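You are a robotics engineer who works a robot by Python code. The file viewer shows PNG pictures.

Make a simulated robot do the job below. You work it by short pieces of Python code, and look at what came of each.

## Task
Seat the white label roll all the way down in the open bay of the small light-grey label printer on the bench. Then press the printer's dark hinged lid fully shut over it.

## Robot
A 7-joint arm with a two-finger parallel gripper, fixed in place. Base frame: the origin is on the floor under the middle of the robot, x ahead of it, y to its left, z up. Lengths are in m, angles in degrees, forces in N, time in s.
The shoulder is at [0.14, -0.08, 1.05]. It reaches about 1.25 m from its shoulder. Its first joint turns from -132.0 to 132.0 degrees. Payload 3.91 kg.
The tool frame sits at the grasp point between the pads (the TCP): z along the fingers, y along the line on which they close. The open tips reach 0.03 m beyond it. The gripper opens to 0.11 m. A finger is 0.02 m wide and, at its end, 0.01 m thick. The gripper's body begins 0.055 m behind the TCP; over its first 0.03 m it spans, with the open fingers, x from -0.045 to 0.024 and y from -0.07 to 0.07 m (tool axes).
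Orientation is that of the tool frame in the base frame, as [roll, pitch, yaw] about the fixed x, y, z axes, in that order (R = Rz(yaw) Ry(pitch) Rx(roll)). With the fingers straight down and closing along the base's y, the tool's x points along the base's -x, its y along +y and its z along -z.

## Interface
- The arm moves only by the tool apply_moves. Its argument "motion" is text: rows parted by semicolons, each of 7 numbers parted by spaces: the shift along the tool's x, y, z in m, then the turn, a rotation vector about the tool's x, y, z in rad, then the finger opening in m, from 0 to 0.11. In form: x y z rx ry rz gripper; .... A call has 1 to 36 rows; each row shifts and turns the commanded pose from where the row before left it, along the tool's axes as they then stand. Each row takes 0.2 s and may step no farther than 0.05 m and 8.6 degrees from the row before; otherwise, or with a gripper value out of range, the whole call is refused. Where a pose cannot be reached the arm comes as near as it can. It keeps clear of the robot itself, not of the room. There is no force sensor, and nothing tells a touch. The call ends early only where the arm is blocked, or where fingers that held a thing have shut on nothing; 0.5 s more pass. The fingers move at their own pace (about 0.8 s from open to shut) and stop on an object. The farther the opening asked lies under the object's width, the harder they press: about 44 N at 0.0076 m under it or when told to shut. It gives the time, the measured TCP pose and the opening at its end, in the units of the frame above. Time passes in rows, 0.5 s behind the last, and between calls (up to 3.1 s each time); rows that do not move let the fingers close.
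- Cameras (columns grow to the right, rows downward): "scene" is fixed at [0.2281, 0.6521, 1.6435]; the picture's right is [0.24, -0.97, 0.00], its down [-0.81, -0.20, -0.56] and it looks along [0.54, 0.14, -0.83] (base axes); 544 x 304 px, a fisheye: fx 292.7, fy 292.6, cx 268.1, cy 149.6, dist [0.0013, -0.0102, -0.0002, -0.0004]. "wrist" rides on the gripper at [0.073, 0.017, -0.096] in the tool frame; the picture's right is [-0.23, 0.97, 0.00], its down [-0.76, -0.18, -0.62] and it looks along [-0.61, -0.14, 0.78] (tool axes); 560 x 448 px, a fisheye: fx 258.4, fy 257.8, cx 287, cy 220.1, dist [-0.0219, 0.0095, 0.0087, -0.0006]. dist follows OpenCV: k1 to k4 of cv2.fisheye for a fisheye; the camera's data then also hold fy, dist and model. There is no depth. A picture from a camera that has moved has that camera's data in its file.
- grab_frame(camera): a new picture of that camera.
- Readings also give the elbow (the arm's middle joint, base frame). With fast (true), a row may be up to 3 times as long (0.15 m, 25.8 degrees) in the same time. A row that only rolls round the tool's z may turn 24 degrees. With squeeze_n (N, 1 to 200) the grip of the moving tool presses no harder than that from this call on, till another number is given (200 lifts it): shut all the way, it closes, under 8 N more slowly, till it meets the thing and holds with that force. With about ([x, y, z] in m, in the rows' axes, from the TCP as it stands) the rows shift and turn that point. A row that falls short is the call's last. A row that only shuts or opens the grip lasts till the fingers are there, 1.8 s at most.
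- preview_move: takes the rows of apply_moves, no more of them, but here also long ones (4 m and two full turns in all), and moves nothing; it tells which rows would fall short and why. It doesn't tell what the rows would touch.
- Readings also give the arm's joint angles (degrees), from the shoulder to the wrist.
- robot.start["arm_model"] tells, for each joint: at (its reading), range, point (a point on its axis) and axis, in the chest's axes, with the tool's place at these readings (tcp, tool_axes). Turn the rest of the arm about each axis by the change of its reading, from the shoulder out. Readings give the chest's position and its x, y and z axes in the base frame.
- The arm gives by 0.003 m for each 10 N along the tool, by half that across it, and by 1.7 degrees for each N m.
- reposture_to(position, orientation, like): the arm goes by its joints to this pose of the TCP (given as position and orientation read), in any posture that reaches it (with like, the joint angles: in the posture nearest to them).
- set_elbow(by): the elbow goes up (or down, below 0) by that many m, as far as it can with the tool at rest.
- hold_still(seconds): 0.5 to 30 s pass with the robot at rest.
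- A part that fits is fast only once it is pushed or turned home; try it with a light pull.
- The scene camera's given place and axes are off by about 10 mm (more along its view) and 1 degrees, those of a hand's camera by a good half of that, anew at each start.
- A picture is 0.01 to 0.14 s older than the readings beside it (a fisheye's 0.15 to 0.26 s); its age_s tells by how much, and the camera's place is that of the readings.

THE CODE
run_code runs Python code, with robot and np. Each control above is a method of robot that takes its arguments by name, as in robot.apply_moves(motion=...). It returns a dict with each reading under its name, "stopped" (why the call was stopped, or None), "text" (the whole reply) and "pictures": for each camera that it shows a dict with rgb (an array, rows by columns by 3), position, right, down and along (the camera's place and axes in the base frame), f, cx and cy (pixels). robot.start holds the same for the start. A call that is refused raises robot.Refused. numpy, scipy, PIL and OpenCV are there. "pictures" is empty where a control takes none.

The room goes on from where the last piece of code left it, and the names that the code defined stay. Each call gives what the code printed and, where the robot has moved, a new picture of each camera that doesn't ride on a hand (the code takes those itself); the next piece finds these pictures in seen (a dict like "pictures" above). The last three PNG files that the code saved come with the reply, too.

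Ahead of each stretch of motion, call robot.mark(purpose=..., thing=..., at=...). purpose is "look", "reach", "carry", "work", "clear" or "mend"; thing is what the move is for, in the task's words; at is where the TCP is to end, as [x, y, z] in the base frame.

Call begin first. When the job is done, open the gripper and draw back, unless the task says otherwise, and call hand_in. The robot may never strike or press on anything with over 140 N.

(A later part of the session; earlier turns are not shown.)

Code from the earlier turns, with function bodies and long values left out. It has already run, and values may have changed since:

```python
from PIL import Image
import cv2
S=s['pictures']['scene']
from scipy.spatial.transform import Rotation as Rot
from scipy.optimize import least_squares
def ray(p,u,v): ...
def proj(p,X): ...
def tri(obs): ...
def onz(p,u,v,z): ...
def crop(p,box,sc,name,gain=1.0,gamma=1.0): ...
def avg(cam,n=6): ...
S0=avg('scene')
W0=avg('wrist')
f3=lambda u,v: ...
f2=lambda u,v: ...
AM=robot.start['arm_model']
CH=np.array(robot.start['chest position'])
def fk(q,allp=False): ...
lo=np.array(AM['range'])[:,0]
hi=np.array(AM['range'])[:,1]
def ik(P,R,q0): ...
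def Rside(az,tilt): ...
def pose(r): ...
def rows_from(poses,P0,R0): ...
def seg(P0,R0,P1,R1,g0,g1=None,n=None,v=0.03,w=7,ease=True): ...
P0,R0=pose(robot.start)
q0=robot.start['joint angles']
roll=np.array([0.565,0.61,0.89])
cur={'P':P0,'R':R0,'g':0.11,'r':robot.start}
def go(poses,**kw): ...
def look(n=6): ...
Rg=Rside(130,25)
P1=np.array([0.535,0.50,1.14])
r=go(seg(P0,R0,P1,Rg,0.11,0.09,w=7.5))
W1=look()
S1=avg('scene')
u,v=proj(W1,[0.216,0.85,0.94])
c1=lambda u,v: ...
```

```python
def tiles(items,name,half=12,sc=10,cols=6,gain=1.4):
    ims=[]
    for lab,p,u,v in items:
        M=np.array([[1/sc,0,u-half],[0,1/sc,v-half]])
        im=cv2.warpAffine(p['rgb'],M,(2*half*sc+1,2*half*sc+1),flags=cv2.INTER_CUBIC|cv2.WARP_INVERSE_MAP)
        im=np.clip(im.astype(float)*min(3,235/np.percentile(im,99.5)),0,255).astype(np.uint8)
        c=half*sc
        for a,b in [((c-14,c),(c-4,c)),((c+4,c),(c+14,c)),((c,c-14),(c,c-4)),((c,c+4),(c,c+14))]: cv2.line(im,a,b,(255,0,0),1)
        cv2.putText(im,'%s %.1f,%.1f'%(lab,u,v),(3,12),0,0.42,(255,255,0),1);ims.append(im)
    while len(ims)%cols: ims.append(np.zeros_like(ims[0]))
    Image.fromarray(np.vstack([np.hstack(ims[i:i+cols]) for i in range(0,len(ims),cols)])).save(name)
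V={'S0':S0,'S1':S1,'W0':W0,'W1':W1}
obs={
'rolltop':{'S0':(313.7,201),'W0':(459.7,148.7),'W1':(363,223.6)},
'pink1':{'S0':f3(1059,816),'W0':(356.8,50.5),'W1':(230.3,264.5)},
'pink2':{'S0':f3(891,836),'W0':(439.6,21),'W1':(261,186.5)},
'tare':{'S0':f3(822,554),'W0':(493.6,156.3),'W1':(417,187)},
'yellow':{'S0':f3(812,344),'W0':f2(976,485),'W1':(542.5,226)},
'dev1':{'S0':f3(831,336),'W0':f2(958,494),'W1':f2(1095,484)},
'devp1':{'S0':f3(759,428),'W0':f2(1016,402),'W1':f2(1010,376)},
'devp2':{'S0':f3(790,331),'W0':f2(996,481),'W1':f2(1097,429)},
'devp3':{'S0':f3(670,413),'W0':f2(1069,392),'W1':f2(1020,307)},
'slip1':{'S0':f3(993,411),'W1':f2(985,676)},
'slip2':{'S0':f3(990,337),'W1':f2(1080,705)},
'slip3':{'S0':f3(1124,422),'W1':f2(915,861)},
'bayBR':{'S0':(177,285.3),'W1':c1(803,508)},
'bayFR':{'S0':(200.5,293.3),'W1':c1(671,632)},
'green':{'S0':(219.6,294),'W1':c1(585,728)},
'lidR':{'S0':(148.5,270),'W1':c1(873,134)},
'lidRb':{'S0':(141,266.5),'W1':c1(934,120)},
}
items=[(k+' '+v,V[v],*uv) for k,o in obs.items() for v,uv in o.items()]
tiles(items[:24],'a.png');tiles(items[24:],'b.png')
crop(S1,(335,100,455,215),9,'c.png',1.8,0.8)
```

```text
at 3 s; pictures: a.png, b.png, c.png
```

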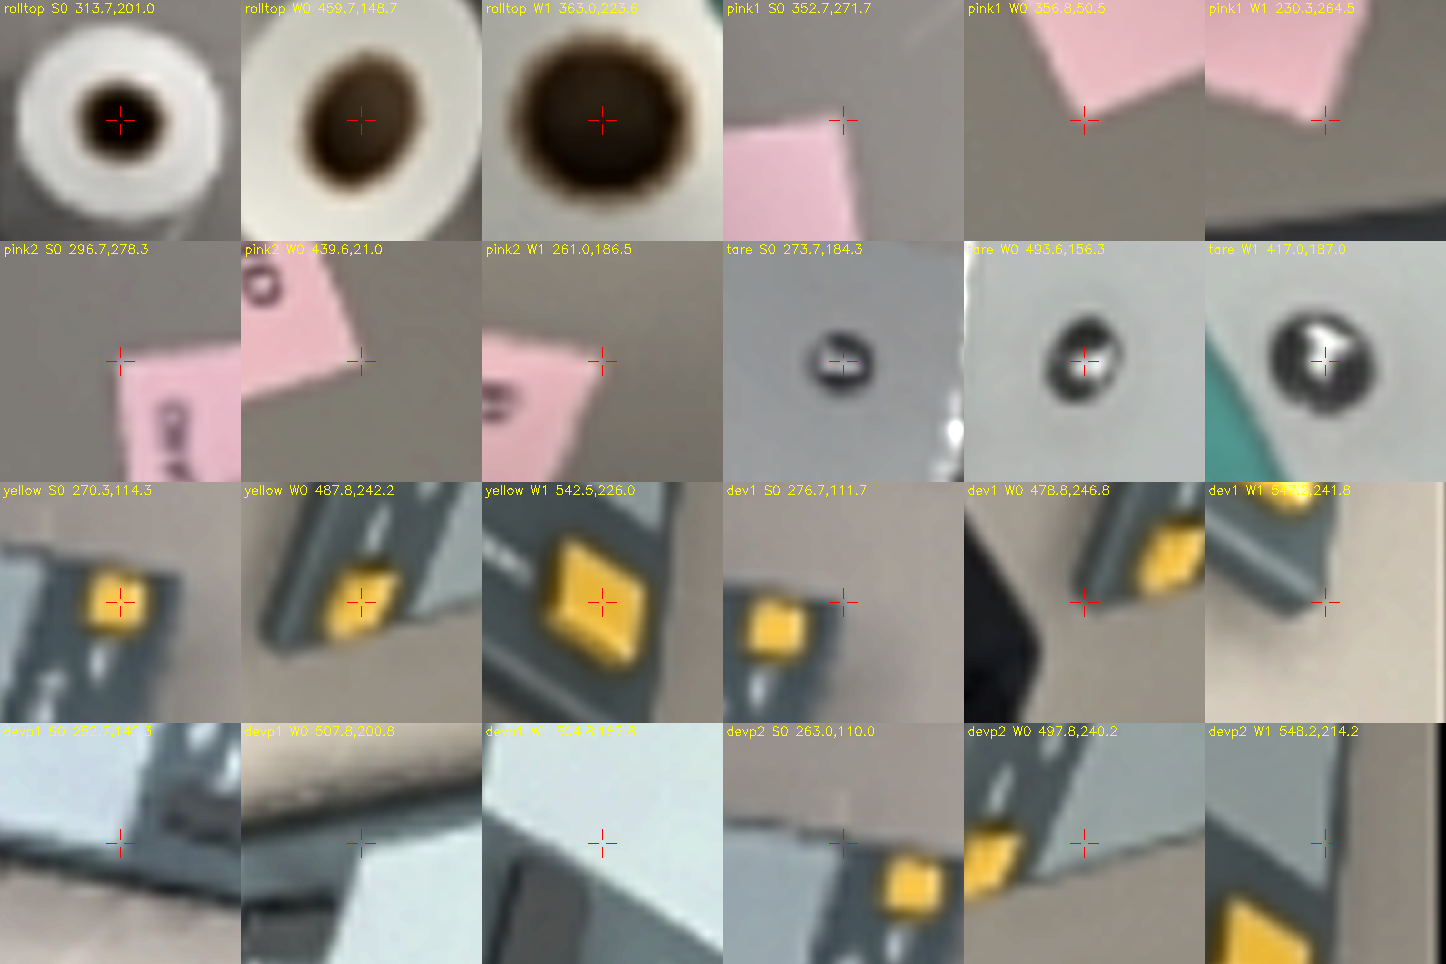

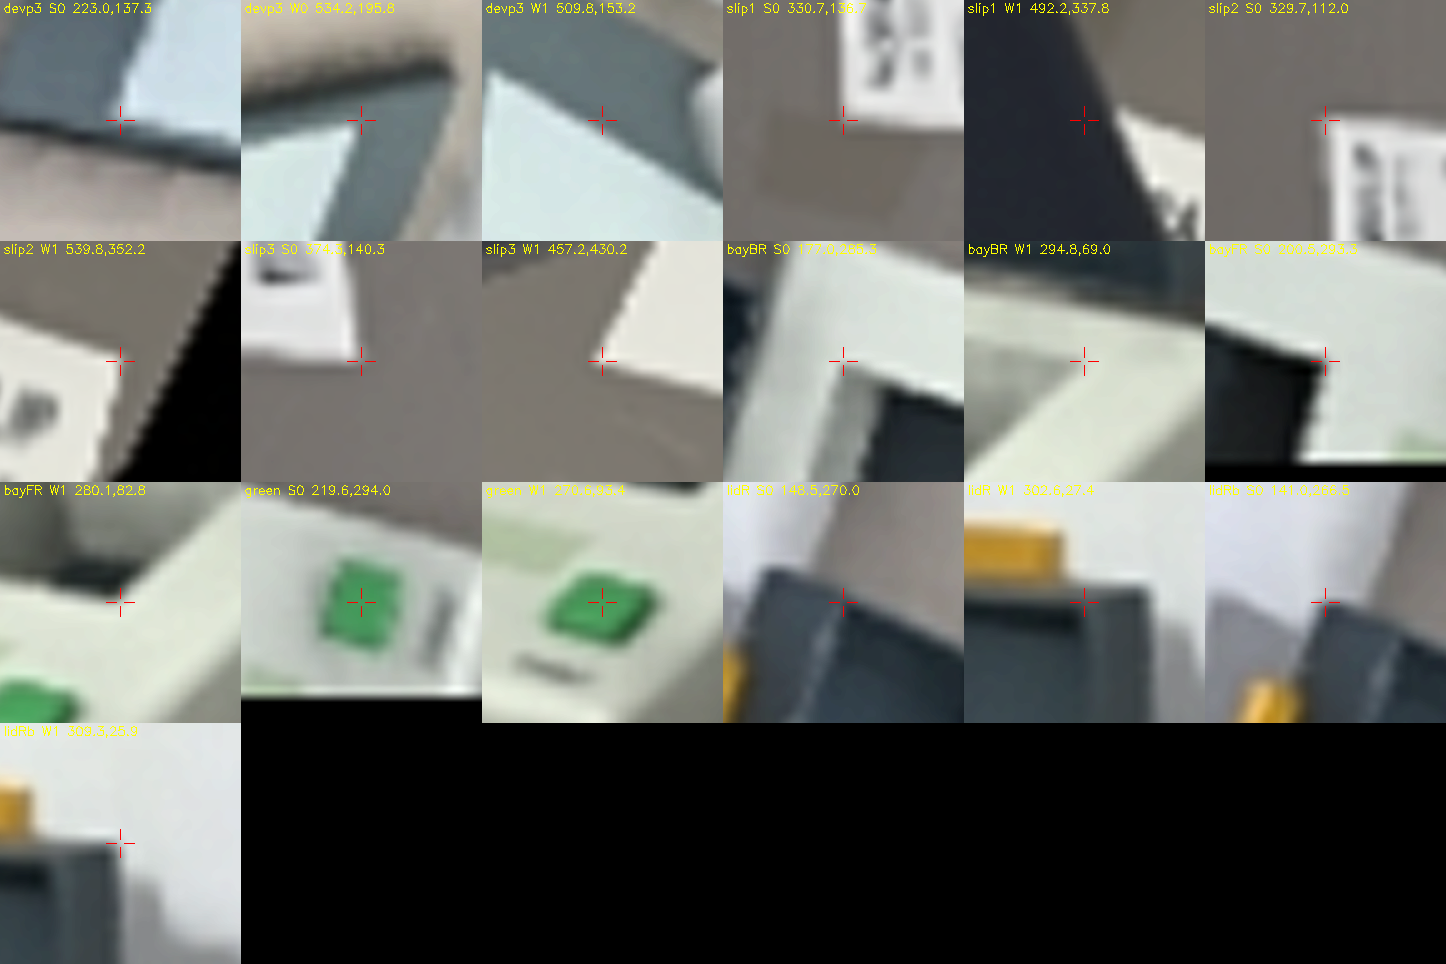

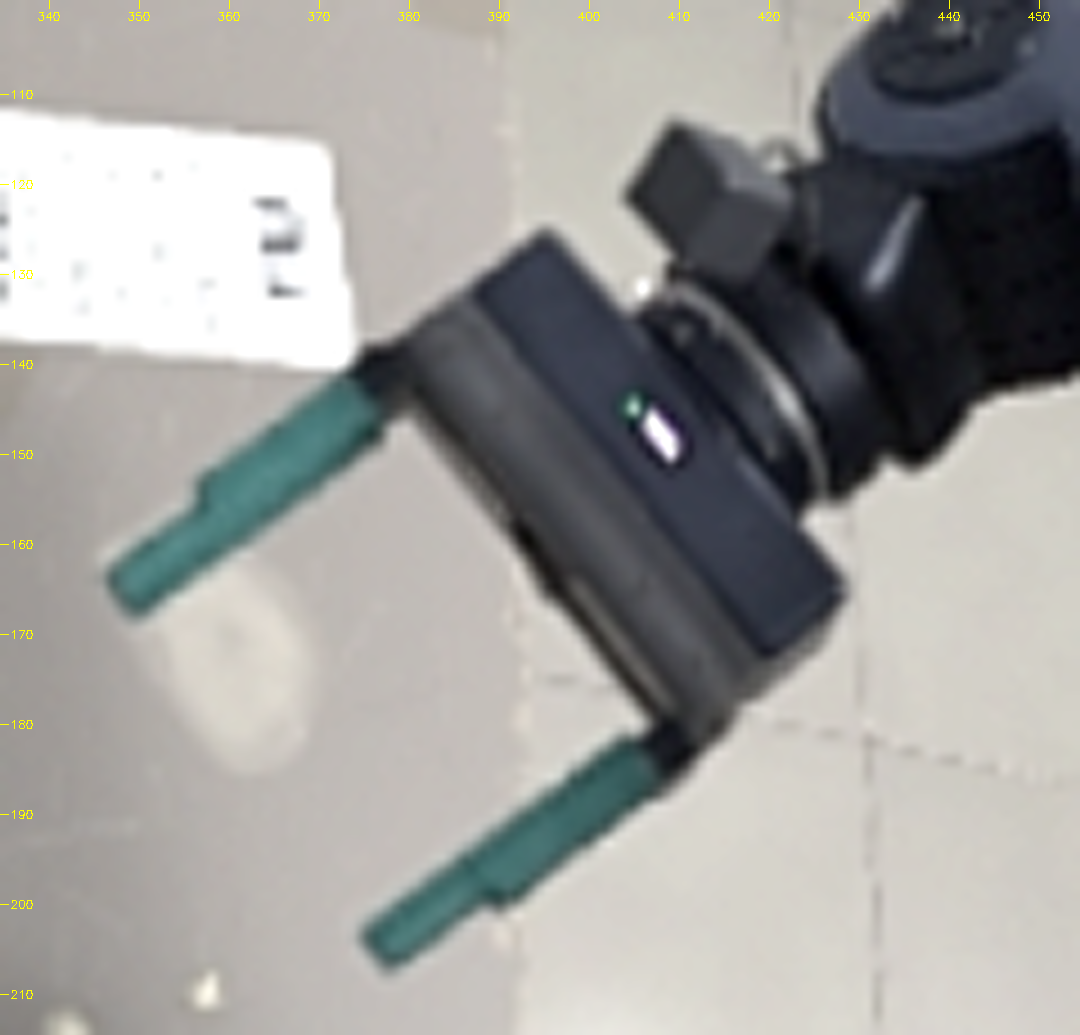

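```python
S0['tool']=W0['tool'];S1['tool']=W1['tool']
gaps={'S0':0.11,'W0':0.11,'S1':0.0911,'W1':0.0911}
items=[]
for v in ('W0','W1','S0','S1'):
    P,R=V[v]['tool']
    for sy in (1,-1):
        u=proj(V[v],P+R@np.array([0.0,sy*gaps[v]/2,0.03]));items.append((v+' %d'%sy,V[v],*u))
items+= [('led',W0,285.5,377),('led',S0,471,215.5),('led',S1,405,144.7)]
tiles(items,'a.png',half=25,sc=8,cols=4)
for v in ('W0','W1'):
    P,R=V[v]['tool'];p=V[v];print(R.T@(p['position']-P),R.T@p['right'],R.T@p['along'])
```

```text
[ 0.07020256  0.01812284 -0.09512267] [-0.22839821  0.97360285  0.00099863] [-0.60478547 -0.14265815  0.78345674]
[ 0.07359703  0.01794679 -0.09731043] [-2.27950074e-01  9.73642824e-01 -5.42474257e-04] [-0.60666565 -0.14168419  0.78223129]
at 3 s; pictures: a.png
```

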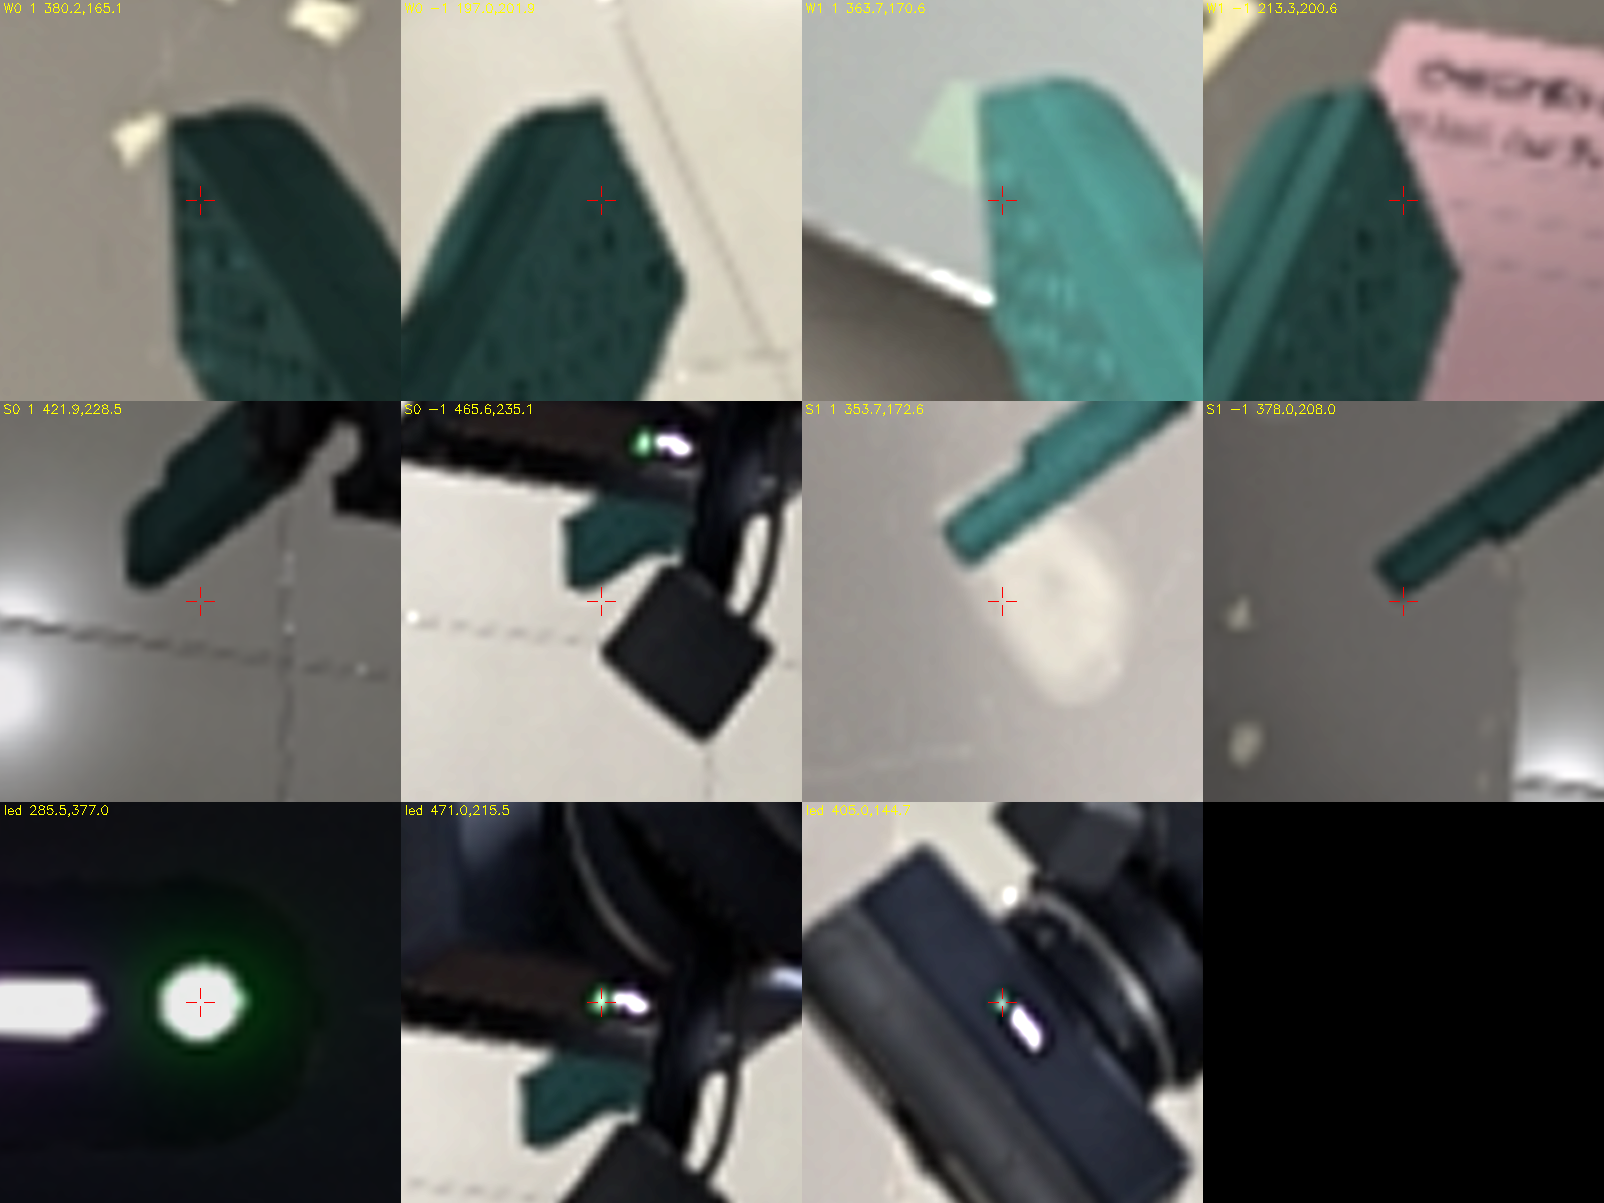

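```python
print(items[1][2:])
for k in ('dev1','slip1'): obs.pop(k,None)
obs['devp1']={'S0':(253.3,142.3),'W0':(507.8,201.2)}
obs['devp2']={'S0':(262.9,109.4),'W0':(492.6,243.6),'W1':(548.4,219.2)}
obs['devp3']={'S0':(222.6,137.3),'W0':(533.8,195.9),'W1':(498.4,148.0)}
obs['yellow']={'S0':(270.1,114.3),'W0':(488.1,242.4),'W1':(542.3,225.6)}
obs['pink1']['S0']=(352.6,271.2);obs['pink1']['W1']=(230.1,265.1);obs['pink2']['S0']=(296.4,277.8);obs['tare']['W1']=(416.7,187);obs['tare']['S0']=(273.5,184.5);obs['rolltop']['S0']=(313.7,201.2)
obs['bayBR']['S0']=(177.1,285.7);obs['slip2']['S0']=(329.6,111.5);obs['slip3']['S0']=(374.0,140.4);obs['green']={'S0':(219.6,294.3),'W1':(270.6,93.3)}
tobs=[('W0',1,1,(376.3,155.1)),('W0',-1,1,(377.5,183.9)),('W0',1,-1,(items[1][2]+.1,items[1][3]-12.75)),('W0',-1,-1,(items[1][2]+10.9,items[1][3]+10.6)),
('W1',1,1,(360.6,157.6)),('W1',-1,1,(362.8,187.5)),('W1',1,-1,(209.8,186.5)),('W1',-1,-1,(220.8,209.7)),
('S1',0,1,(349.7,168.5)),('S1',0,-1,(374.3,203.6)),('S0',-1,-1,(460.9,224.6)),('S0',1,-1,(461.5,233.2)),('S0',1,1,(415.9,227.1))]
led={'W0':(285.6,377),'S0':(470.9,215.5),'S1':(404.9,144.7)}
table=['pink1','pink2','slip2','slip3','crumb1','crumb2','crumb3']
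obs['crumb1']={'S0':f3(1086,716),'W0':(356.1,112.4)};obs['crumb2']={'S0':f3(1004,688),'W0':(404.1,114.4)};obs['crumb3']={'S0':f3(1027,643),'W0':(395.7,142.3)}
deck=['bayBR','bayFR']
mr=np.array([-0.2282,0.9736,0.0]);ma=np.array([-0.6057,-0.1421,0.7829]);ma-=mr*(ma@mr);mr/=np.linalg.norm(mr);ma/=np.linalg.norm(ma)
MR=np.stack([mr,np.cross(ma,mr),ma],1);MP=np.array([0.073,0.017,-0.096])
SR=np.stack([S['right'],S['down'],S['along']],1);SP=S['position'].copy()
def mk(p,P,R):
    q=dict(p);q.update(position=P,right=R[:,0],down=R[:,1],along=R[:,2]);return q
rv=lambda v:Rot.from_rotvec(v).as_matrix()
def BA(verbose=True):
    names=list(obs);ids=sorted({v[1:] for v in V})
    X0=np.array([tri([(V[v],*uv) for v,uv in obs[k].items()])[0] for k in names])
    x0=np.r_[np.zeros(12),0.025,0.005,-0.09,0.86,0.94,0.01,0.03,np.zeros(6*len(ids)),X0.ravel()]
    def build(x):
        C={};T={}
        for v in V:
            i=ids.index(v[1:]);d=x[19+6*i:25+6*i];P,R=V[v]['tool'];P=P+d[:3];R=rv(d[3:])@R;T[v]=(P,R)
            C[v]=mk(V[v],SP+x[:3],rv(x[3:6])@SR) if v[0]=='S' else mk(V[v],P+R@(MP+x[6:9]),R@rv(x[9:12])@MR)
        return C,T,dict(zip(names,x[19+6*len(ids):].reshape(-1,3)))
    def f(x,show=False):
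        C,T,X=build(x);r=[]
        for k in names:
            for v,uv in obs[k].items():
                e=proj(C[v],X[k])-uv;r+=list(e/0.4)
                if show and np.abs(e).max()>0.7: print(k,v,e.round(1))
        for v,sx,sy,uv in tobs:
            e=proj(C[v],T[v][0]+T[v][1]@np.array([sx*x[17],sy*gaps[v]/2,x[18]]))-uv;r+=list(e/0.7)
            if show and np.abs(e).max()>0.9: print('tip',v,sx,sy,e.round(1))
        for v,uv in led.items():
            e=proj(C[v],T[v][0]+T[v][1]@x[12:15])-uv;r+=list(e/0.4)
            if show and np.abs(e).max()>0.7: print('led',v,e.round(1))
        r+=[(X[k][2]-x[15])/(0.002 if 'crumb' in k else 0.0005) for k in table]+[(X[k][2]-x[16])/0.0005 for k in deck]
        r+=list(x[:3]/0.012)+list(x[3:6]/0.017)+list(x[6:9]/0.006)+list(x[9:12]/0.01)+[(x[17]-.01)/.001,(x[18]-.03)/.0007]
        r+=list((x[19:19+6*len(ids)].reshape(-1,6)/[.0008,.0008,.0008,.002,.002,.002]).ravel())
        return np.array(r)
    s=least_squares(f,x0,x_scale=0.01,loss='soft_l1',f_scale=2);x=s.x;f(x,verbose)
    sd=np.sqrt(np.diag(np.linalg.inv(s.jac.T@s.jac)))
    print('cost',s.cost,'scene',x[:3].round(4),np.degrees(x[3:6]).round(2),'wrist',x[6:9].round(4),np.degrees(x[9:12]).round(2),'led',x[12:15].round(4),'table,deck,fw,fl',x[15:19].round(4),sd[15:17].round(4))
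    C,T,X=build(x);return x,C,T,X,dict(zip(names,sd[19+6*len(ids):].reshape(-1,3)))
cal,C,T,X,SD=BA()
for k in X: print(k,X[k].round(4),SD[k].round(4))
zd=cal[16]
print([onz(C['W1'],*c1(*b),zd).round(4) for b in [(803,508),(671,632),(461,592),(601,471)]])
```

```text
(np.float64(197.0267365356873), np.float64(201.89039893962985))
tip W1 -1 1 [-0.4 -1.4]
tip S1 0 1 [-0.6 -1.2]
tip S1 0 -1 [-0.3 -1. ]
tip S0 1 1 [1.1 0.2]
cost 27.86658570738637 scene [-0.0003 -0.0007 -0.0058] [-0.88  0.46 -0.98] wrist [ 0.0044  0.0015 -0.0061] [ 0.6  -0.44 -1.  ] led [ 0.0252  0.0068 -0.0869] table,deck,fw,fl [0.8886 0.9414 0.0097 0.0293] [0.0025 0.0032]
rolltop [0.5425 0.5945 0.9497] [0.0011 0.0017 0.002 ]
pink1 [0.3932 0.4553 0.8886] [0.0013 0.0014 0.0025]
pink2 [0.3494 0.5958 0.8886] [0.0015 0.0019 0.0026]
tare [0.5839 0.7085 0.9139] [0.0014 0.0025 0.0025]
yellow [0.8289 0.7737 0.9126] [0.0032 0.0036 0.003 ]
devp1 [0.7111 0.8001 0.9062] [0.0028 0.0036 0.0032]
devp2 [0.848  0.8025 0.9055] [0.0034 0.0039 0.0031]
devp3 [0.7094 0.8975 0.9074] [0.0023 0.0042 0.0028]
slip2 [0.91   0.5816 0.8885] [0.0043 0.0024 0.0026]
slip3 [0.8274 0.4215 0.8886] [0.0035 0.0017 0.0026]
bayBR [0.249  0.8677 0.9414] [0.0024 0.0035 0.0032]
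bayFR [0.2498 0.8083 0.9413] [0.0022 0.003  0.0032]
green [0.2601 0.7636 0.9466] [0.0021 0.0028 0.003 ]
lidR [0.2582 0.912  1.032 ] [0.0024 0.0036 0.003 ]
lidRb [0.2601 0.9344 1.0267] [0.0025 0.0038 0.0031]
crumb1 [0.4891 0.4411 0.8888] [0.0015 0.0014 0.003 ]
crumb2 [0.5011 0.5209 0.8889] [0.0015 0.0016 0.0029]
crumb3 [0.5492 0.5047 0.8885] [0.0017 0.0016 0.0029]
[array([0.2483, 0.8677, 0.9414]), array([0.2504, 0.808 , 0.9414]), array([0.1839, 0.807 , 0.9414]), array([0.1824, 0.8683, 0.9414])]
at 3 s; pictures: none, as the robot has not moved
```

```python
def overlay(p,box,sc,lines,gain=1.3,gamma=0.8):
    im=crop(p,box,sc,'/tmp/x.jpg',gain,gamma)
    for L in lines:
        uv=(proj(p,np.array(L))-box[:2]+.5)*sc-.5
        cv2.polylines(im,[(uv*16).round().astype(np.int32)],False,(255,0,0),1,cv2.LINE_AA,4)
    return im
def circ(c,r,a=(1,0,0),b=(0,1,0)):
    t=np.linspace(0,2*np.pi,60)[:,None];return np.array(c)+r*(np.cos(t)*np.array(a)+np.sin(t)*np.array(b))
rt=X['rolltop'];zt=cal[15]
for v,pts in [('S0',[(303.3,201),(324,201),(313,191.3),(314,211)]),('W1',[(342.2,224),(362,204.3),(362,243.3)]),('W0',[(473,145),(461,132.5),(456,164.4),(445.7,152)])]:
    print(v,[round(2*np.linalg.norm(onz(C[v],*uv,rt[2])-rt),4) for uv in pts])
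L=[circ(rt,0.0265),circ([rt[0],rt[1],zt],0.0265)]
a=overlay(C['S0'],(290,180,340,230),14,L);b=overlay(C['W0'],(415,105,485,175),10,L)
Image.fromarray(np.hstack([a,b])).save('a.png')
def ony(p,u,v,y):
    d=ray(p,u,v);return p['position']+d*(y-p['position'][1])/d[1]
def onx(p,u,v,x):
    d=ray(p,u,v);return p['position']+d*(x-p['position'][0])/d[0]
print('floor',ony(C['W1'],275.8,78.2,0.868),ony(C['W1'],281,79,0.868),ony(C['S0'],181.5,287.5,0.868),ony(C['S0'],176.8,302,0.868))
print('lid',[onx(C['W1'],*uv,0.259).round(4) for uv in [(302.6,27.4),(309.3,25.9),(303.2,63.2),(309.3,61.5)]])
print('lidL',[onx(C['W1'],*uv,0.174).round(4) for uv in [(271.4,24.9),(274.5,57.7)]])
print('tab',[onx(C['W1'],*uv,0.2365).round(4) for uv in [(300.5,20.2),(300.5,25),(298.5,20.7)]],[onz(C['S0'],*uv,1.04).round(4) for uv in [(134,273.7),(138.5,275),(128,292.5),(133,294)]])
crop(S0,(160,275,215,304),24,'b.png',3.5,0.8)
```

```text
S0 [np.float64(0.0544), np.float64(0.0539), np.float64(0.0572), np.float64(0.0537)]
W1 [np.float64(0.0539), np.float64(0.0557), np.float64(0.0535)]
W0 [np.float64(0.0544), np.float64(0.0547), np.float64(0.0556), np.float64(0.054)]
floor [0.18139348 0.868      0.89978561] [0.19802771 0.868      0.90070244] [0.25005202 0.868      0.90167836] [0.21005435 0.868      0.90337233]
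lid [array([0.259 , 0.9112, 1.0326]), array([0.259 , 0.9367, 1.0259]), array([0.259 , 0.8884, 0.9479]), array([0.259 , 0.9126, 0.9393])]
lidL [array([0.174 , 0.9107, 1.0338]), array([0.174 , 0.8908, 0.9486])]
tab [array([0.2365, 0.9392, 1.0379]), array([0.2365, 0.9357, 1.0265]), array([0.2365, 0.9316, 1.0396])] [array([0.2383, 0.9379, 1.04  ]), array([0.2394, 0.9268, 1.04  ]), array([0.194, 0.937, 1.04 ]), array([0.1953, 0.9248, 1.04  ])]
at 3 s; pictures: a.png, b.png
```

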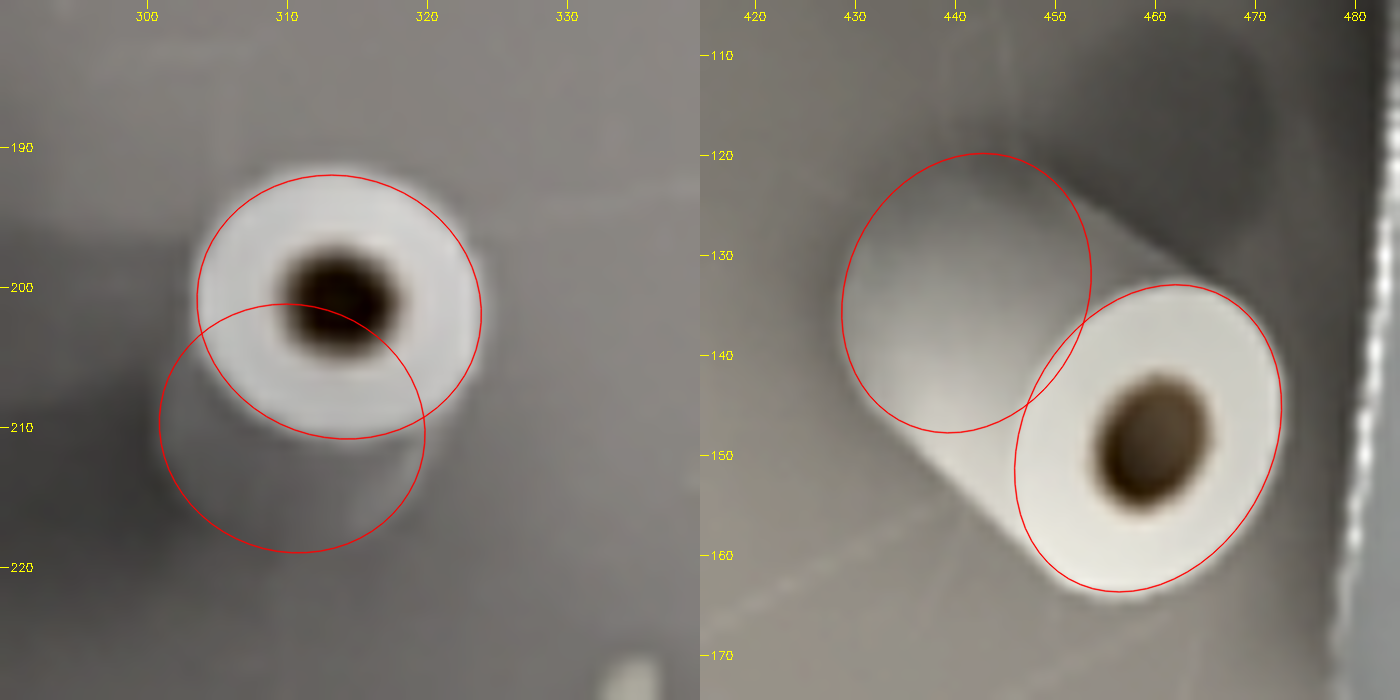

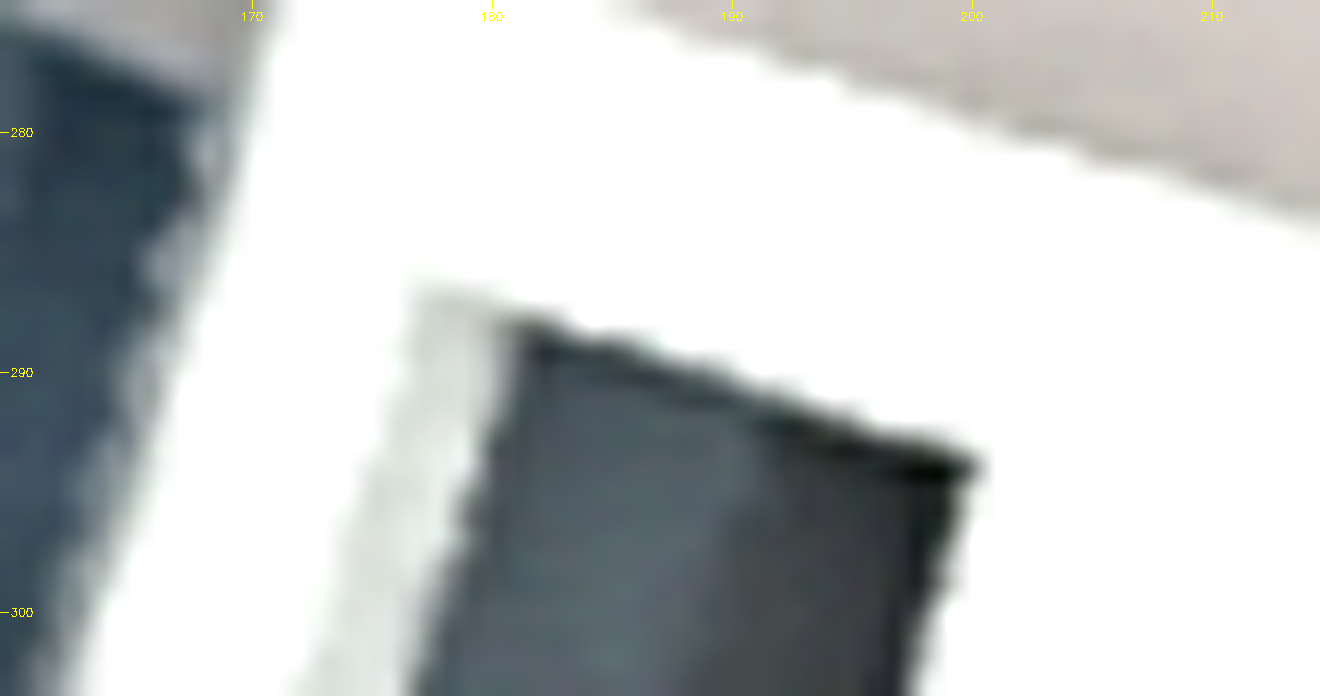

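```python
print('fan base',[onz(C['W1'],*uv,zt+0.01).round(3) for uv in [(221,78),(157,110),(190,96),(205,104),(172,119)]])
print('wall',[onz(C['S0'],*uv,zt).round(3) for uv in [(146,265),(151.5,250),(188,157)]],[onz(C['W1'],*uv,zt).round(3) for uv in [(330,65),(260,54),(345,69)]])
print('fan rim',[[ony(C['W1'],*uv,y).round(3) for uv in [(184,35),(180,15),(170,58),(125,37)]] for y in (0.68,0.72,0.76)])
Rg=Rside(130,20)
G=np.array([rt[0],rt[1],zt+0.037]);Pg=G-0.024*Rg[:,2]
h=np.array([np.cos(np.radians(130)),np.sin(np.radians(130)),0])
P2=Pg-0.028*h+[0,0,0.045]
robot.mark(purpose='reach',thing='white label roll',at=Pg.round(4).tolist())
r=go(seg(cur['P'],cur['R'],P2,Rg,0.09,v=0.028))
W2=look();S2=avg('scene');S2['tool']=W2['tool']
def wcam(w):
    P,R=w['tool'];return mk(w,P+R@(MP+cal[6:9]),R@rv(cal[9:12])@MR)
def scam(s): return mk(s,SP+cal[:3],rv(cal[3:6])@SR)
L=[circ(rt,0.027),circ([rt[0],rt[1],zt],0.027)]
Image.fromarray(overlay(wcam(W2),(0,0,560,300),3,L,1.1,0.9)).save('a.png')
items=[(k,W2,*proj(wcam(W2),X[k])) for k in ['rolltop','pink1','pink2','tare','yellow','crumb1','crumb2','crumb3']]
P,R=S2['tool']
items+=[('led',S2,*proj(scam(S2),P+R@cal[12:15]))]+[('tip',S2,*proj(scam(S2),P+R@np.array([0,s*r['finger_gap']/2,0.0293]))) for s in (1,-1)]
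tiles(items,'b.png');print([(i[0],round(i[2],1),round(i[3],1)) for i in items])
```

```text
fan base [array([0.011, 0.83 , 0.899]), array([-0.111,  0.66 ,  0.899]), array([-0.029,  0.738,  0.899]), array([0.057, 0.724, 0.899]), array([-0.006,  0.649,  0.899])]
wall [array([0.276, 0.985, 0.889]), array([0.321, 0.985, 0.889]), array([0.625, 0.986, 0.889])] [array([0.268, 0.989, 0.889]), array([0.027, 0.986, 0.889]), array([0.312, 0.987, 0.889])]
fan rim [[array([0.201, 0.68 , 1.133]), array([0.218, 0.68 , 1.172]), array([0.111, 0.68 , 1.082]), array([-0.047,  0.68 ,  1.15 ])], [array([0.13 , 0.72 , 1.111]), array([0.149, 0.72 , 1.157]), array([0.022, 0.72 , 1.051]), array([-0.165,  0.72 ,  1.13 ])], [array([0.058, 0.76 , 1.089]), array([0.081, 0.76 , 1.142]), array([-0.066,  0.76 ,  1.019]), array([-0.282,  0.76 ,  1.111])]]
t 5.3 stopped None pos [0.5756, 0.5558, 0.9769] ori [-179.9, -70.0, 129.6] gap 0.0911 q [-37.5, 43.1, 4.9, 99.4, 76.2, 70.9, 40.2]
  err mm [ 0.6  0.1 -1.9] deg [-0.02  0.03 -0.31]
code7:7: RuntimeWarning: divide by zero encountered in scalar divide
  im=np.clip(im.astype(float)*min(3,235/np.percentile(im,99.5)),0,255).astype(np.uint8)
[('rolltop', np.float64(287.9), np.float64(174.4)), ('pink1', np.float64(125.6), np.float64(255.5)), ('pink2', np.float64(182.1), np.float64(157.0)), ('tare', np.float64(395.8), np.float64(135.1)), ('yellow', np.float64(593.6), np.float64(194.2)), ('crumb1', np.float64(160.2), np.float64(319.0)), ('crumb2', np.float64(218.1), np.float64(260.4)), ('crumb3', np.float64(246.0), np.float64(305.2)), ('led', np.float64(358.6), np.float64(164.5)), ('tip', np.float64(313.4), np.float64(180.4)), ('tip', np.float64(331.7), np.float64(209.1))]
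at 5 s; pictures: scene, a.png, b.png
```

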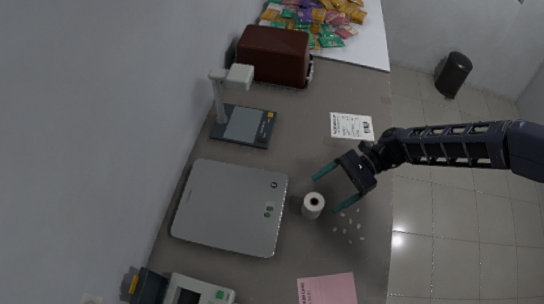

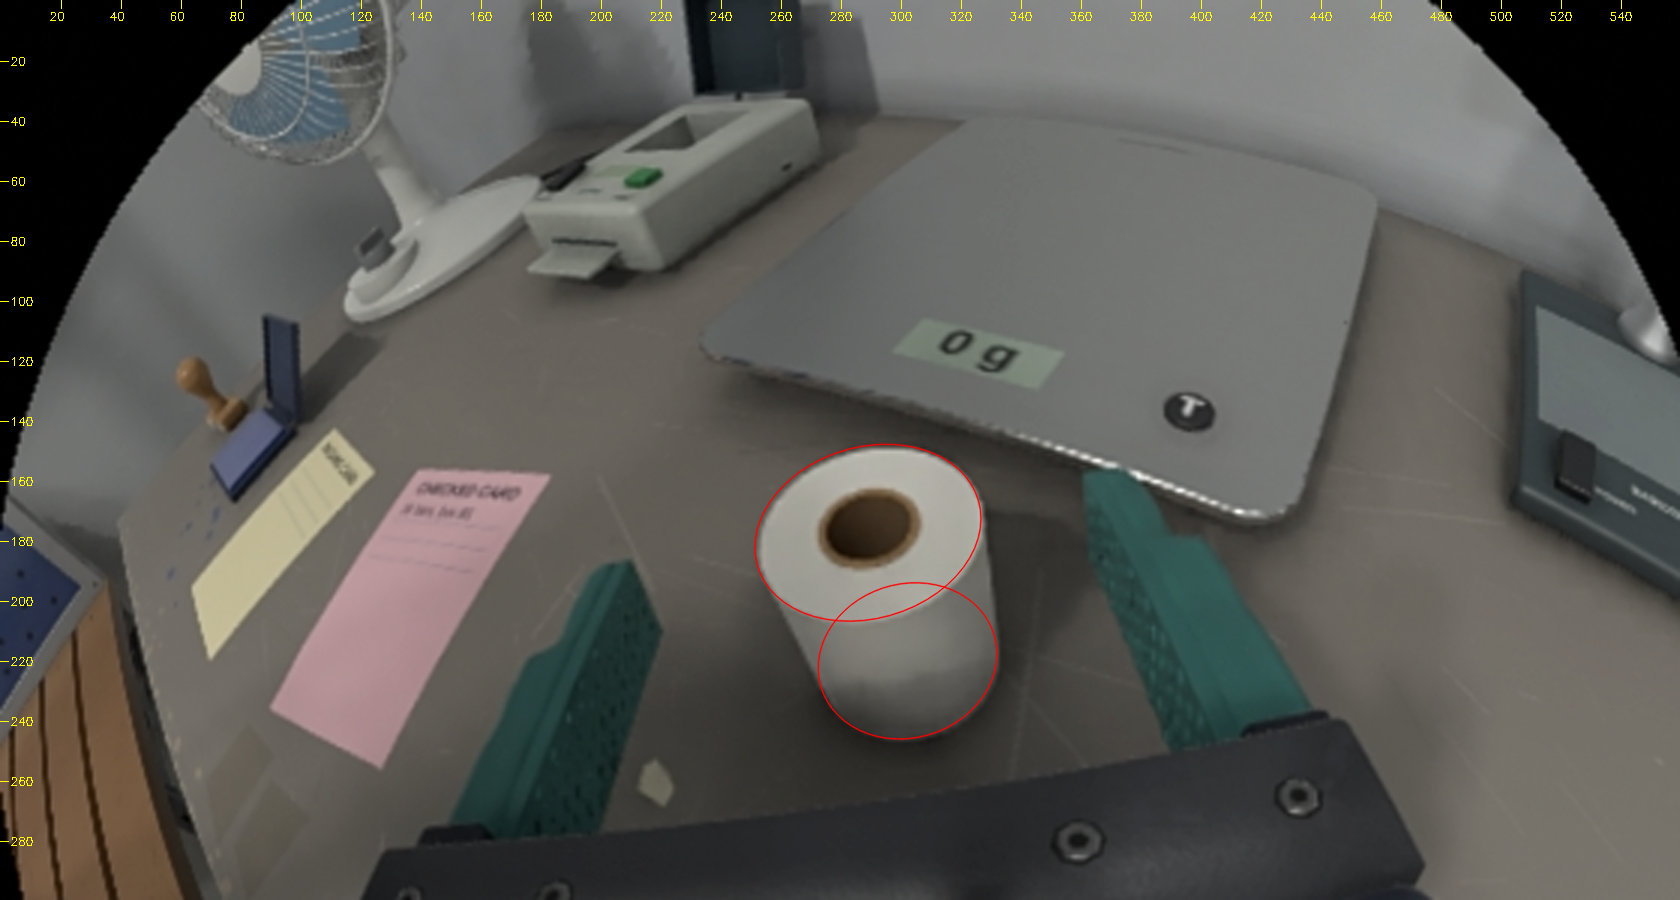

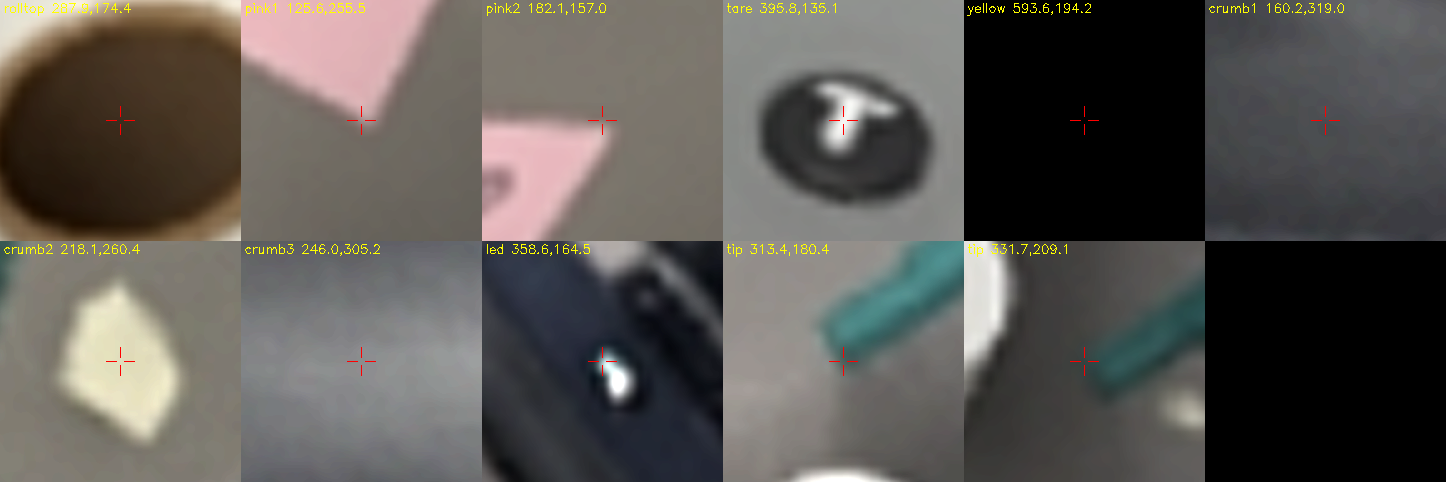

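```python
V['W2']=W2;V['S2']=S2;gaps['W2']=gaps['S2']=0.0911
obs['rolltop']['W2']=(289.2,175.3);obs['pink1']['W2']=(126.8,256.4);obs['pink2']['W2']=(183.5,157.6);obs['tare']['W2']=(396.0,136.0);obs['crumb2']['W2']=(218.2,260.7)
led['S2']=(358.8,164.3)
tobs+= [('S2',0,1,(314.0,181.4)),('S2',0,-1,(331.8,209.9))]
crop(W2,(165,0,285,100),10,'a.png',1.6,0.8)
crop(W2,(55,0,185,115),8,'b.png',1.4,0.8)
crop(W1,(85,0,225,125),8,'c.png',1.4,0.8)
```

```text
at 5 s; pictures: a.png, b.png, c.png
```

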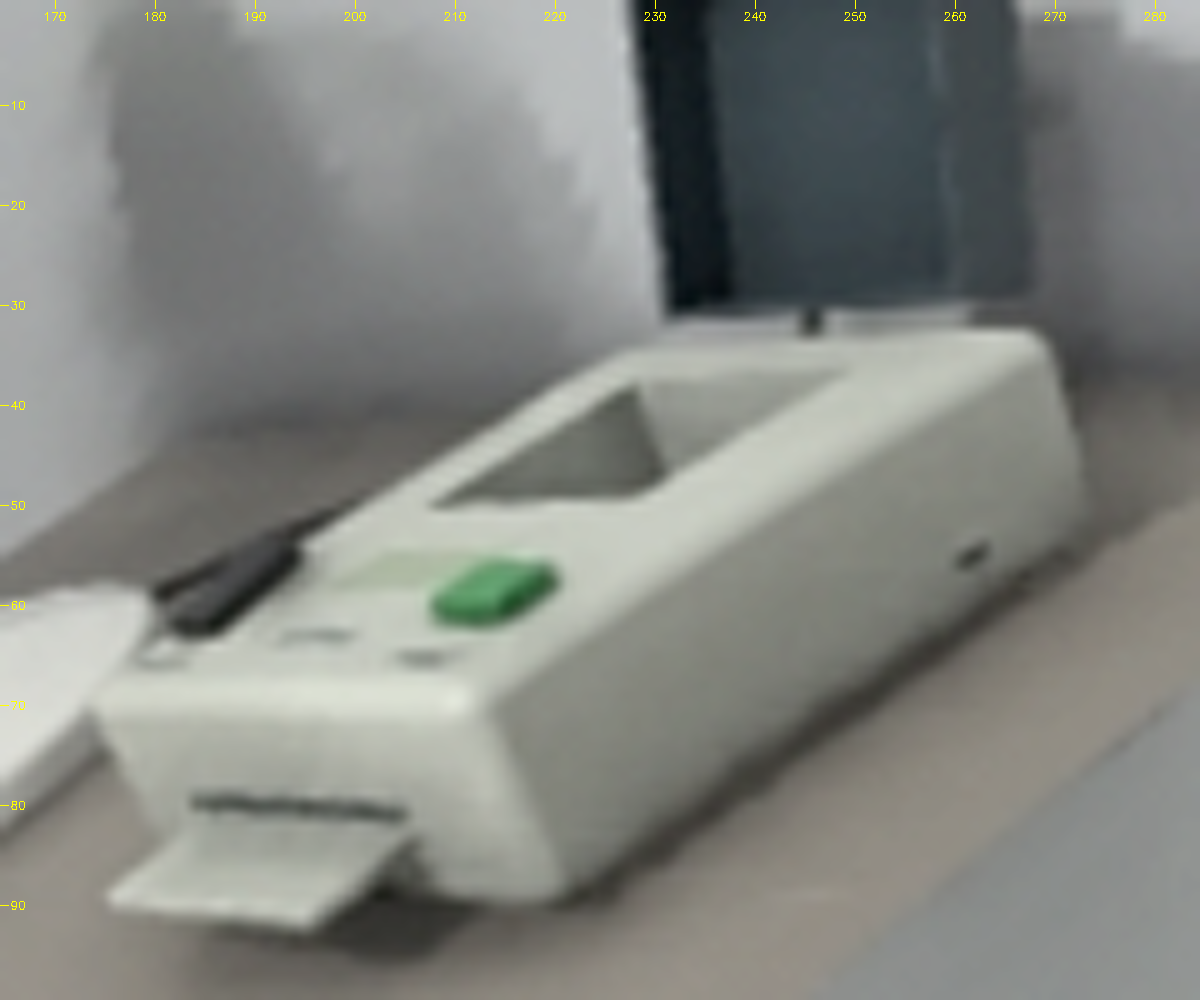

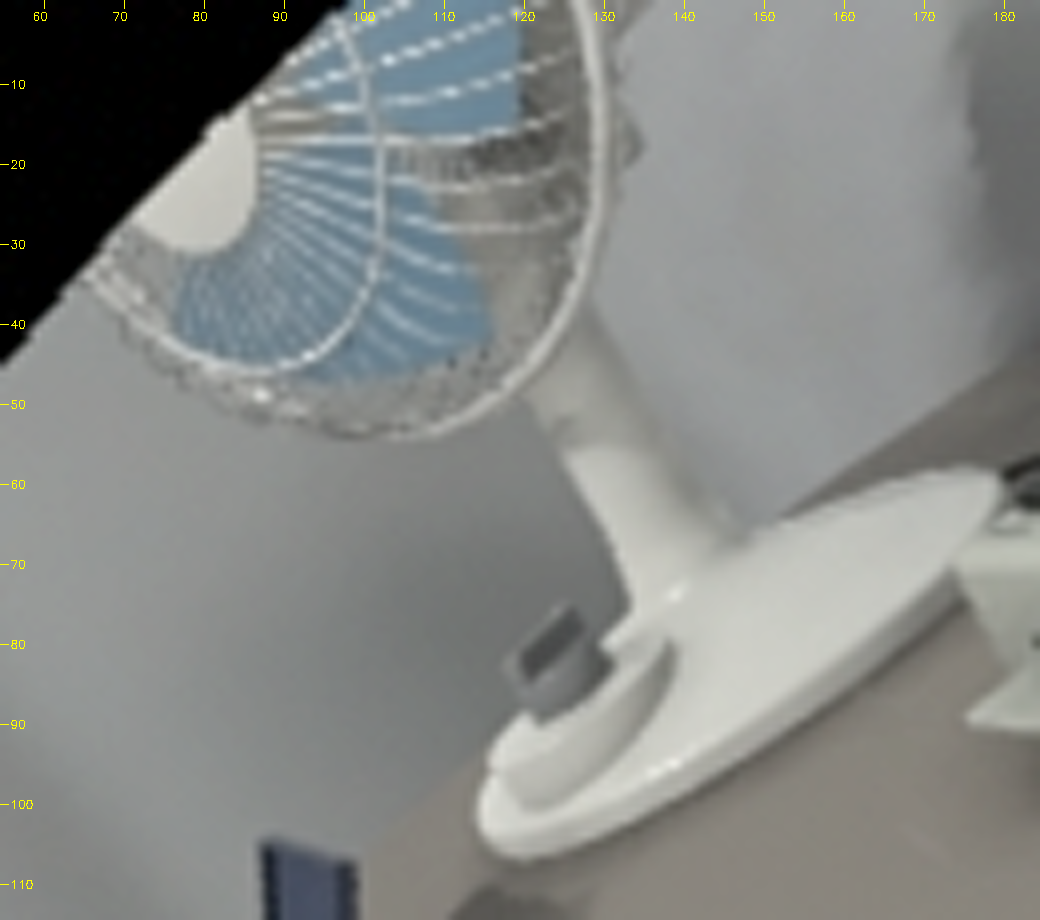

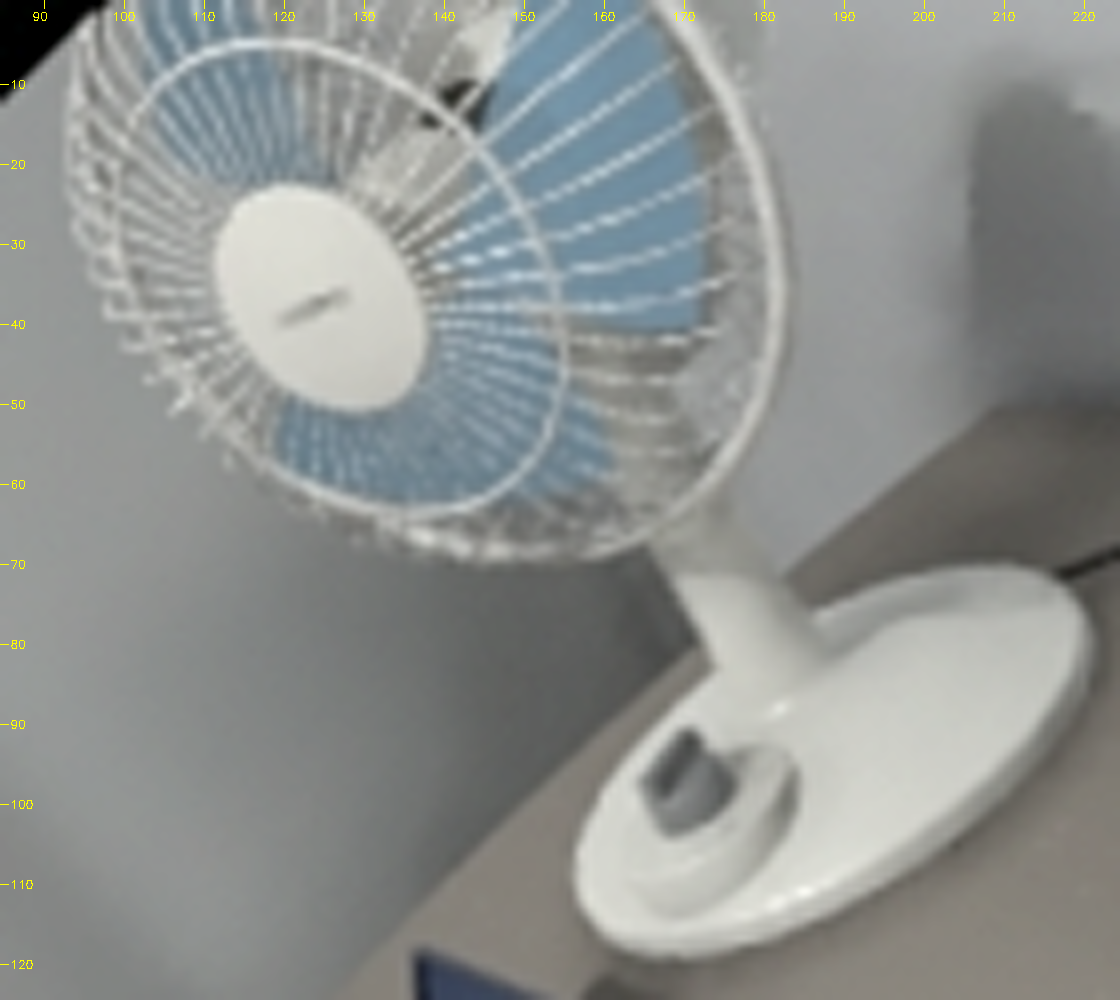

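```python
obs['green']['W2']=(213.7,58.0)
obs['bayBR']['W2']=(250.3,36.6);obs['bayFR']['W2']=(227.8,49.2)
obs['bayFL']={'W1':c1(461,592),'W2':(206.6,50.2)};obs['bayBL']={'W1':c1(601,471),'W2':(228.2,37.6)}
deck=['bayBR','bayFR','bayFL','bayBL']
obs['port']={'W1':c1(900,671),'W2':(261.8,55.1)}
obs['lblL']={'W1':c1(233,913),'W2':(174.8,89.6)};obs['lblR']={'W1':c1(452,996),'W2':(195.4,92.4)}
obs['padL']={'W1':(136.3,118.3),'W2':(87.0,104.6)}
cal,C,T,X,SD=BA()
for k in X: print(k,X[k].round(4),SD[k].round(4))
print('blade',tri([(C['W1'],172.3,40.5),(C['W2'],119.4,16)]),tri([(C['W1'],161.5,57.5),(C['W2'],116.3,41.3)]),tri([(C['W1'],124.7,36.7),(C['W2'],77.5,17.5)]))
# fit fan rim
rim1=[(167.5,1),(175,12),(180,24),(181.7,36),(180,48),(175,57.5),(168,65),(160,68.7)]
rim2=[(127,1),(129.5,12),(129.5,24),(127,35),(122,44),(115,50.5),(108,53.3)]
def fr(x):
    c=x[:3];n=Rot.from_euler('xz',x[4:6]).apply([0,-1,0]);r=[]
    for v,pts in (('W1',rim1),('W2',rim2)):
        for uv in pts:
            d=ray(C[v],*uv);o=C[v]['position'];p=o+d*((c-o)@n)/(d@n);r.append(np.linalg.norm(p-c)-x[3])
    return np.r_[r,x[4:6]*0.01]
s=least_squares(fr,[-0.03,0.68,1.15,0.14,0,0]);print(s.x.round(3),np.abs(s.fun).max())
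zt=cal[15];zd=cal[16];rt=X['rolltop'];B=np.mean([X[k] for k in deck],0);print(B)
for az in (180,0):
    Rp=Rside(az,110);Pp=B+[0,0,0.011]-0.024*Rp[:,2];q=cur['r']['joint angles']
    for p,r_,g in seg(cur['P'],cur['R'],Pp,Rp,0.11): q,e=ik(p,r_,q)
    print(az,q.round(0),e,np.round(fk(q,True)[2],3),np.degrees(Rot.from_matrix(Rg.T@Rp).magnitude()))
```

```text
tip W1 -1 1 [-0.5 -1.5]
tip S1 0 1 [-0.6 -1. ]
tip S1 0 -1 [-0.3 -0.9]
tip S0 1 1 [1.2 0. ]
tip S2 0 1 [-0.3 -1. ]
cost 37.705693461208114 scene [-0.0019 -0.     -0.0045] [-0.88  0.4  -0.94] wrist [ 0.0042  0.0015 -0.0062] [ 0.56 -0.31 -0.96] led [ 0.0258  0.0069 -0.0871] table,deck,fw,fl [0.8873 0.9382 0.0097 0.0294] [0.0014 0.002 ]
rolltop [0.5429 0.5951 0.9487] [0.0008 0.0009 0.0011]
pink1 [0.3931 0.4557 0.8873] [0.0011 0.001  0.0014]
pink2 [0.3492 0.5969 0.8872] [0.0012 0.0013 0.0014]
tare [0.5841 0.7093 0.913 ] [0.0009 0.0015 0.0014]
yellow [0.8307 0.7755 0.911 ] [0.0023 0.0024 0.0024]
devp1 [0.7123 0.8018 0.9047] [0.0023 0.0025 0.0026]
devp2 [0.8499 0.8045 0.9038] [0.0025 0.0026 0.0024]
devp3 [0.7105 0.8996 0.9059] [0.0017 0.0027 0.0021]
slip2 [0.9121 0.5824 0.8872] [0.0028 0.0017 0.0015]
slip3 [0.829  0.4215 0.8873] [0.0024 0.0013 0.0015]
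bayBR [0.2483 0.8702 0.9381] [0.0018 0.0022 0.002 ]
bayFR [0.2483 0.8096 0.9383] [0.0017 0.002  0.002 ]
green [0.2591 0.7652 0.9435] [0.0017 0.0018 0.0019]
lidR [0.2571 0.9142 1.0299] [0.0019 0.0023 0.0023]
lidRb [0.2591 0.9367 1.0246] [0.0019 0.0024 0.0024]
crumb1 [0.4892 0.4413 0.8877] [0.0013 0.0011 0.0021]
crumb2 [0.5008 0.521  0.8889] [0.0009 0.0009 0.0013]
crumb3 [0.5495 0.5052 0.8872] [0.0014 0.0011 0.002 ]
bayFL [0.1818 0.809  0.9383] [0.0027 0.0025 0.0021]
bayBL [0.181  0.8712 0.9381] [0.0028 0.0029 0.0021]
port [0.2767 0.8586 0.9001] [0.0034 0.0038 0.0029]
lblL [0.1758 0.7105 0.9055] [0.0042 0.0026 0.0029]
lblR [0.2535 0.7072 0.9067] [0.0031 0.0023 0.0025]
padL [-0.0549  0.5862  0.9529] [0.0078 0.0023 0.0035]
blade (array([0.04562166, 0.73517704, 1.08952673]), [array([-0.1,  0.1]), array([ 0.1, -0.1])]) (array([-0.05785868,  0.7357823 ,  1.03692945]), [array([-0.2,  0.3]), array([ 0.2, -0.3])]) (array([-0.06385737,  0.6858157 ,  1.14598221]), [array([-0.,  0.]), array([ 0., -0.])])
[-0.047  0.717  1.141  0.122 -0.037  0.363] 0.003631334683273999
[0.21484483 0.84002444 0.93819716]
180 [-105.   55.  -30.   64.    5.   63.   85.] 0.00016505001431039721 [[ 0.14  -0.08   0.88 ]
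 [ 0.14  -0.08   1.049]
 [ 0.105  0.048  1.142]
 [ 0.038  0.376  1.325]
 [ 0.059  0.538  1.299]
 [ 0.137  0.84   1.164]
 [ 0.16   0.84   1.099]] 100.28858513676252
0 [-61.  60.  41.  61. 164. -69.  92.] 0.00537990020072619 [[ 0.14  -0.08   0.88 ]
 [ 0.14  -0.08   1.049]
 [ 0.207  0.043  1.131]
 [ 0.345  0.359  1.294]
 [ 0.346  0.523  1.275]
 [ 0.293  0.84   1.164]
 [ 0.269  0.84   1.099]] 145.2245633302811
at 5 s; pictures: none, as the robot has not moved
```

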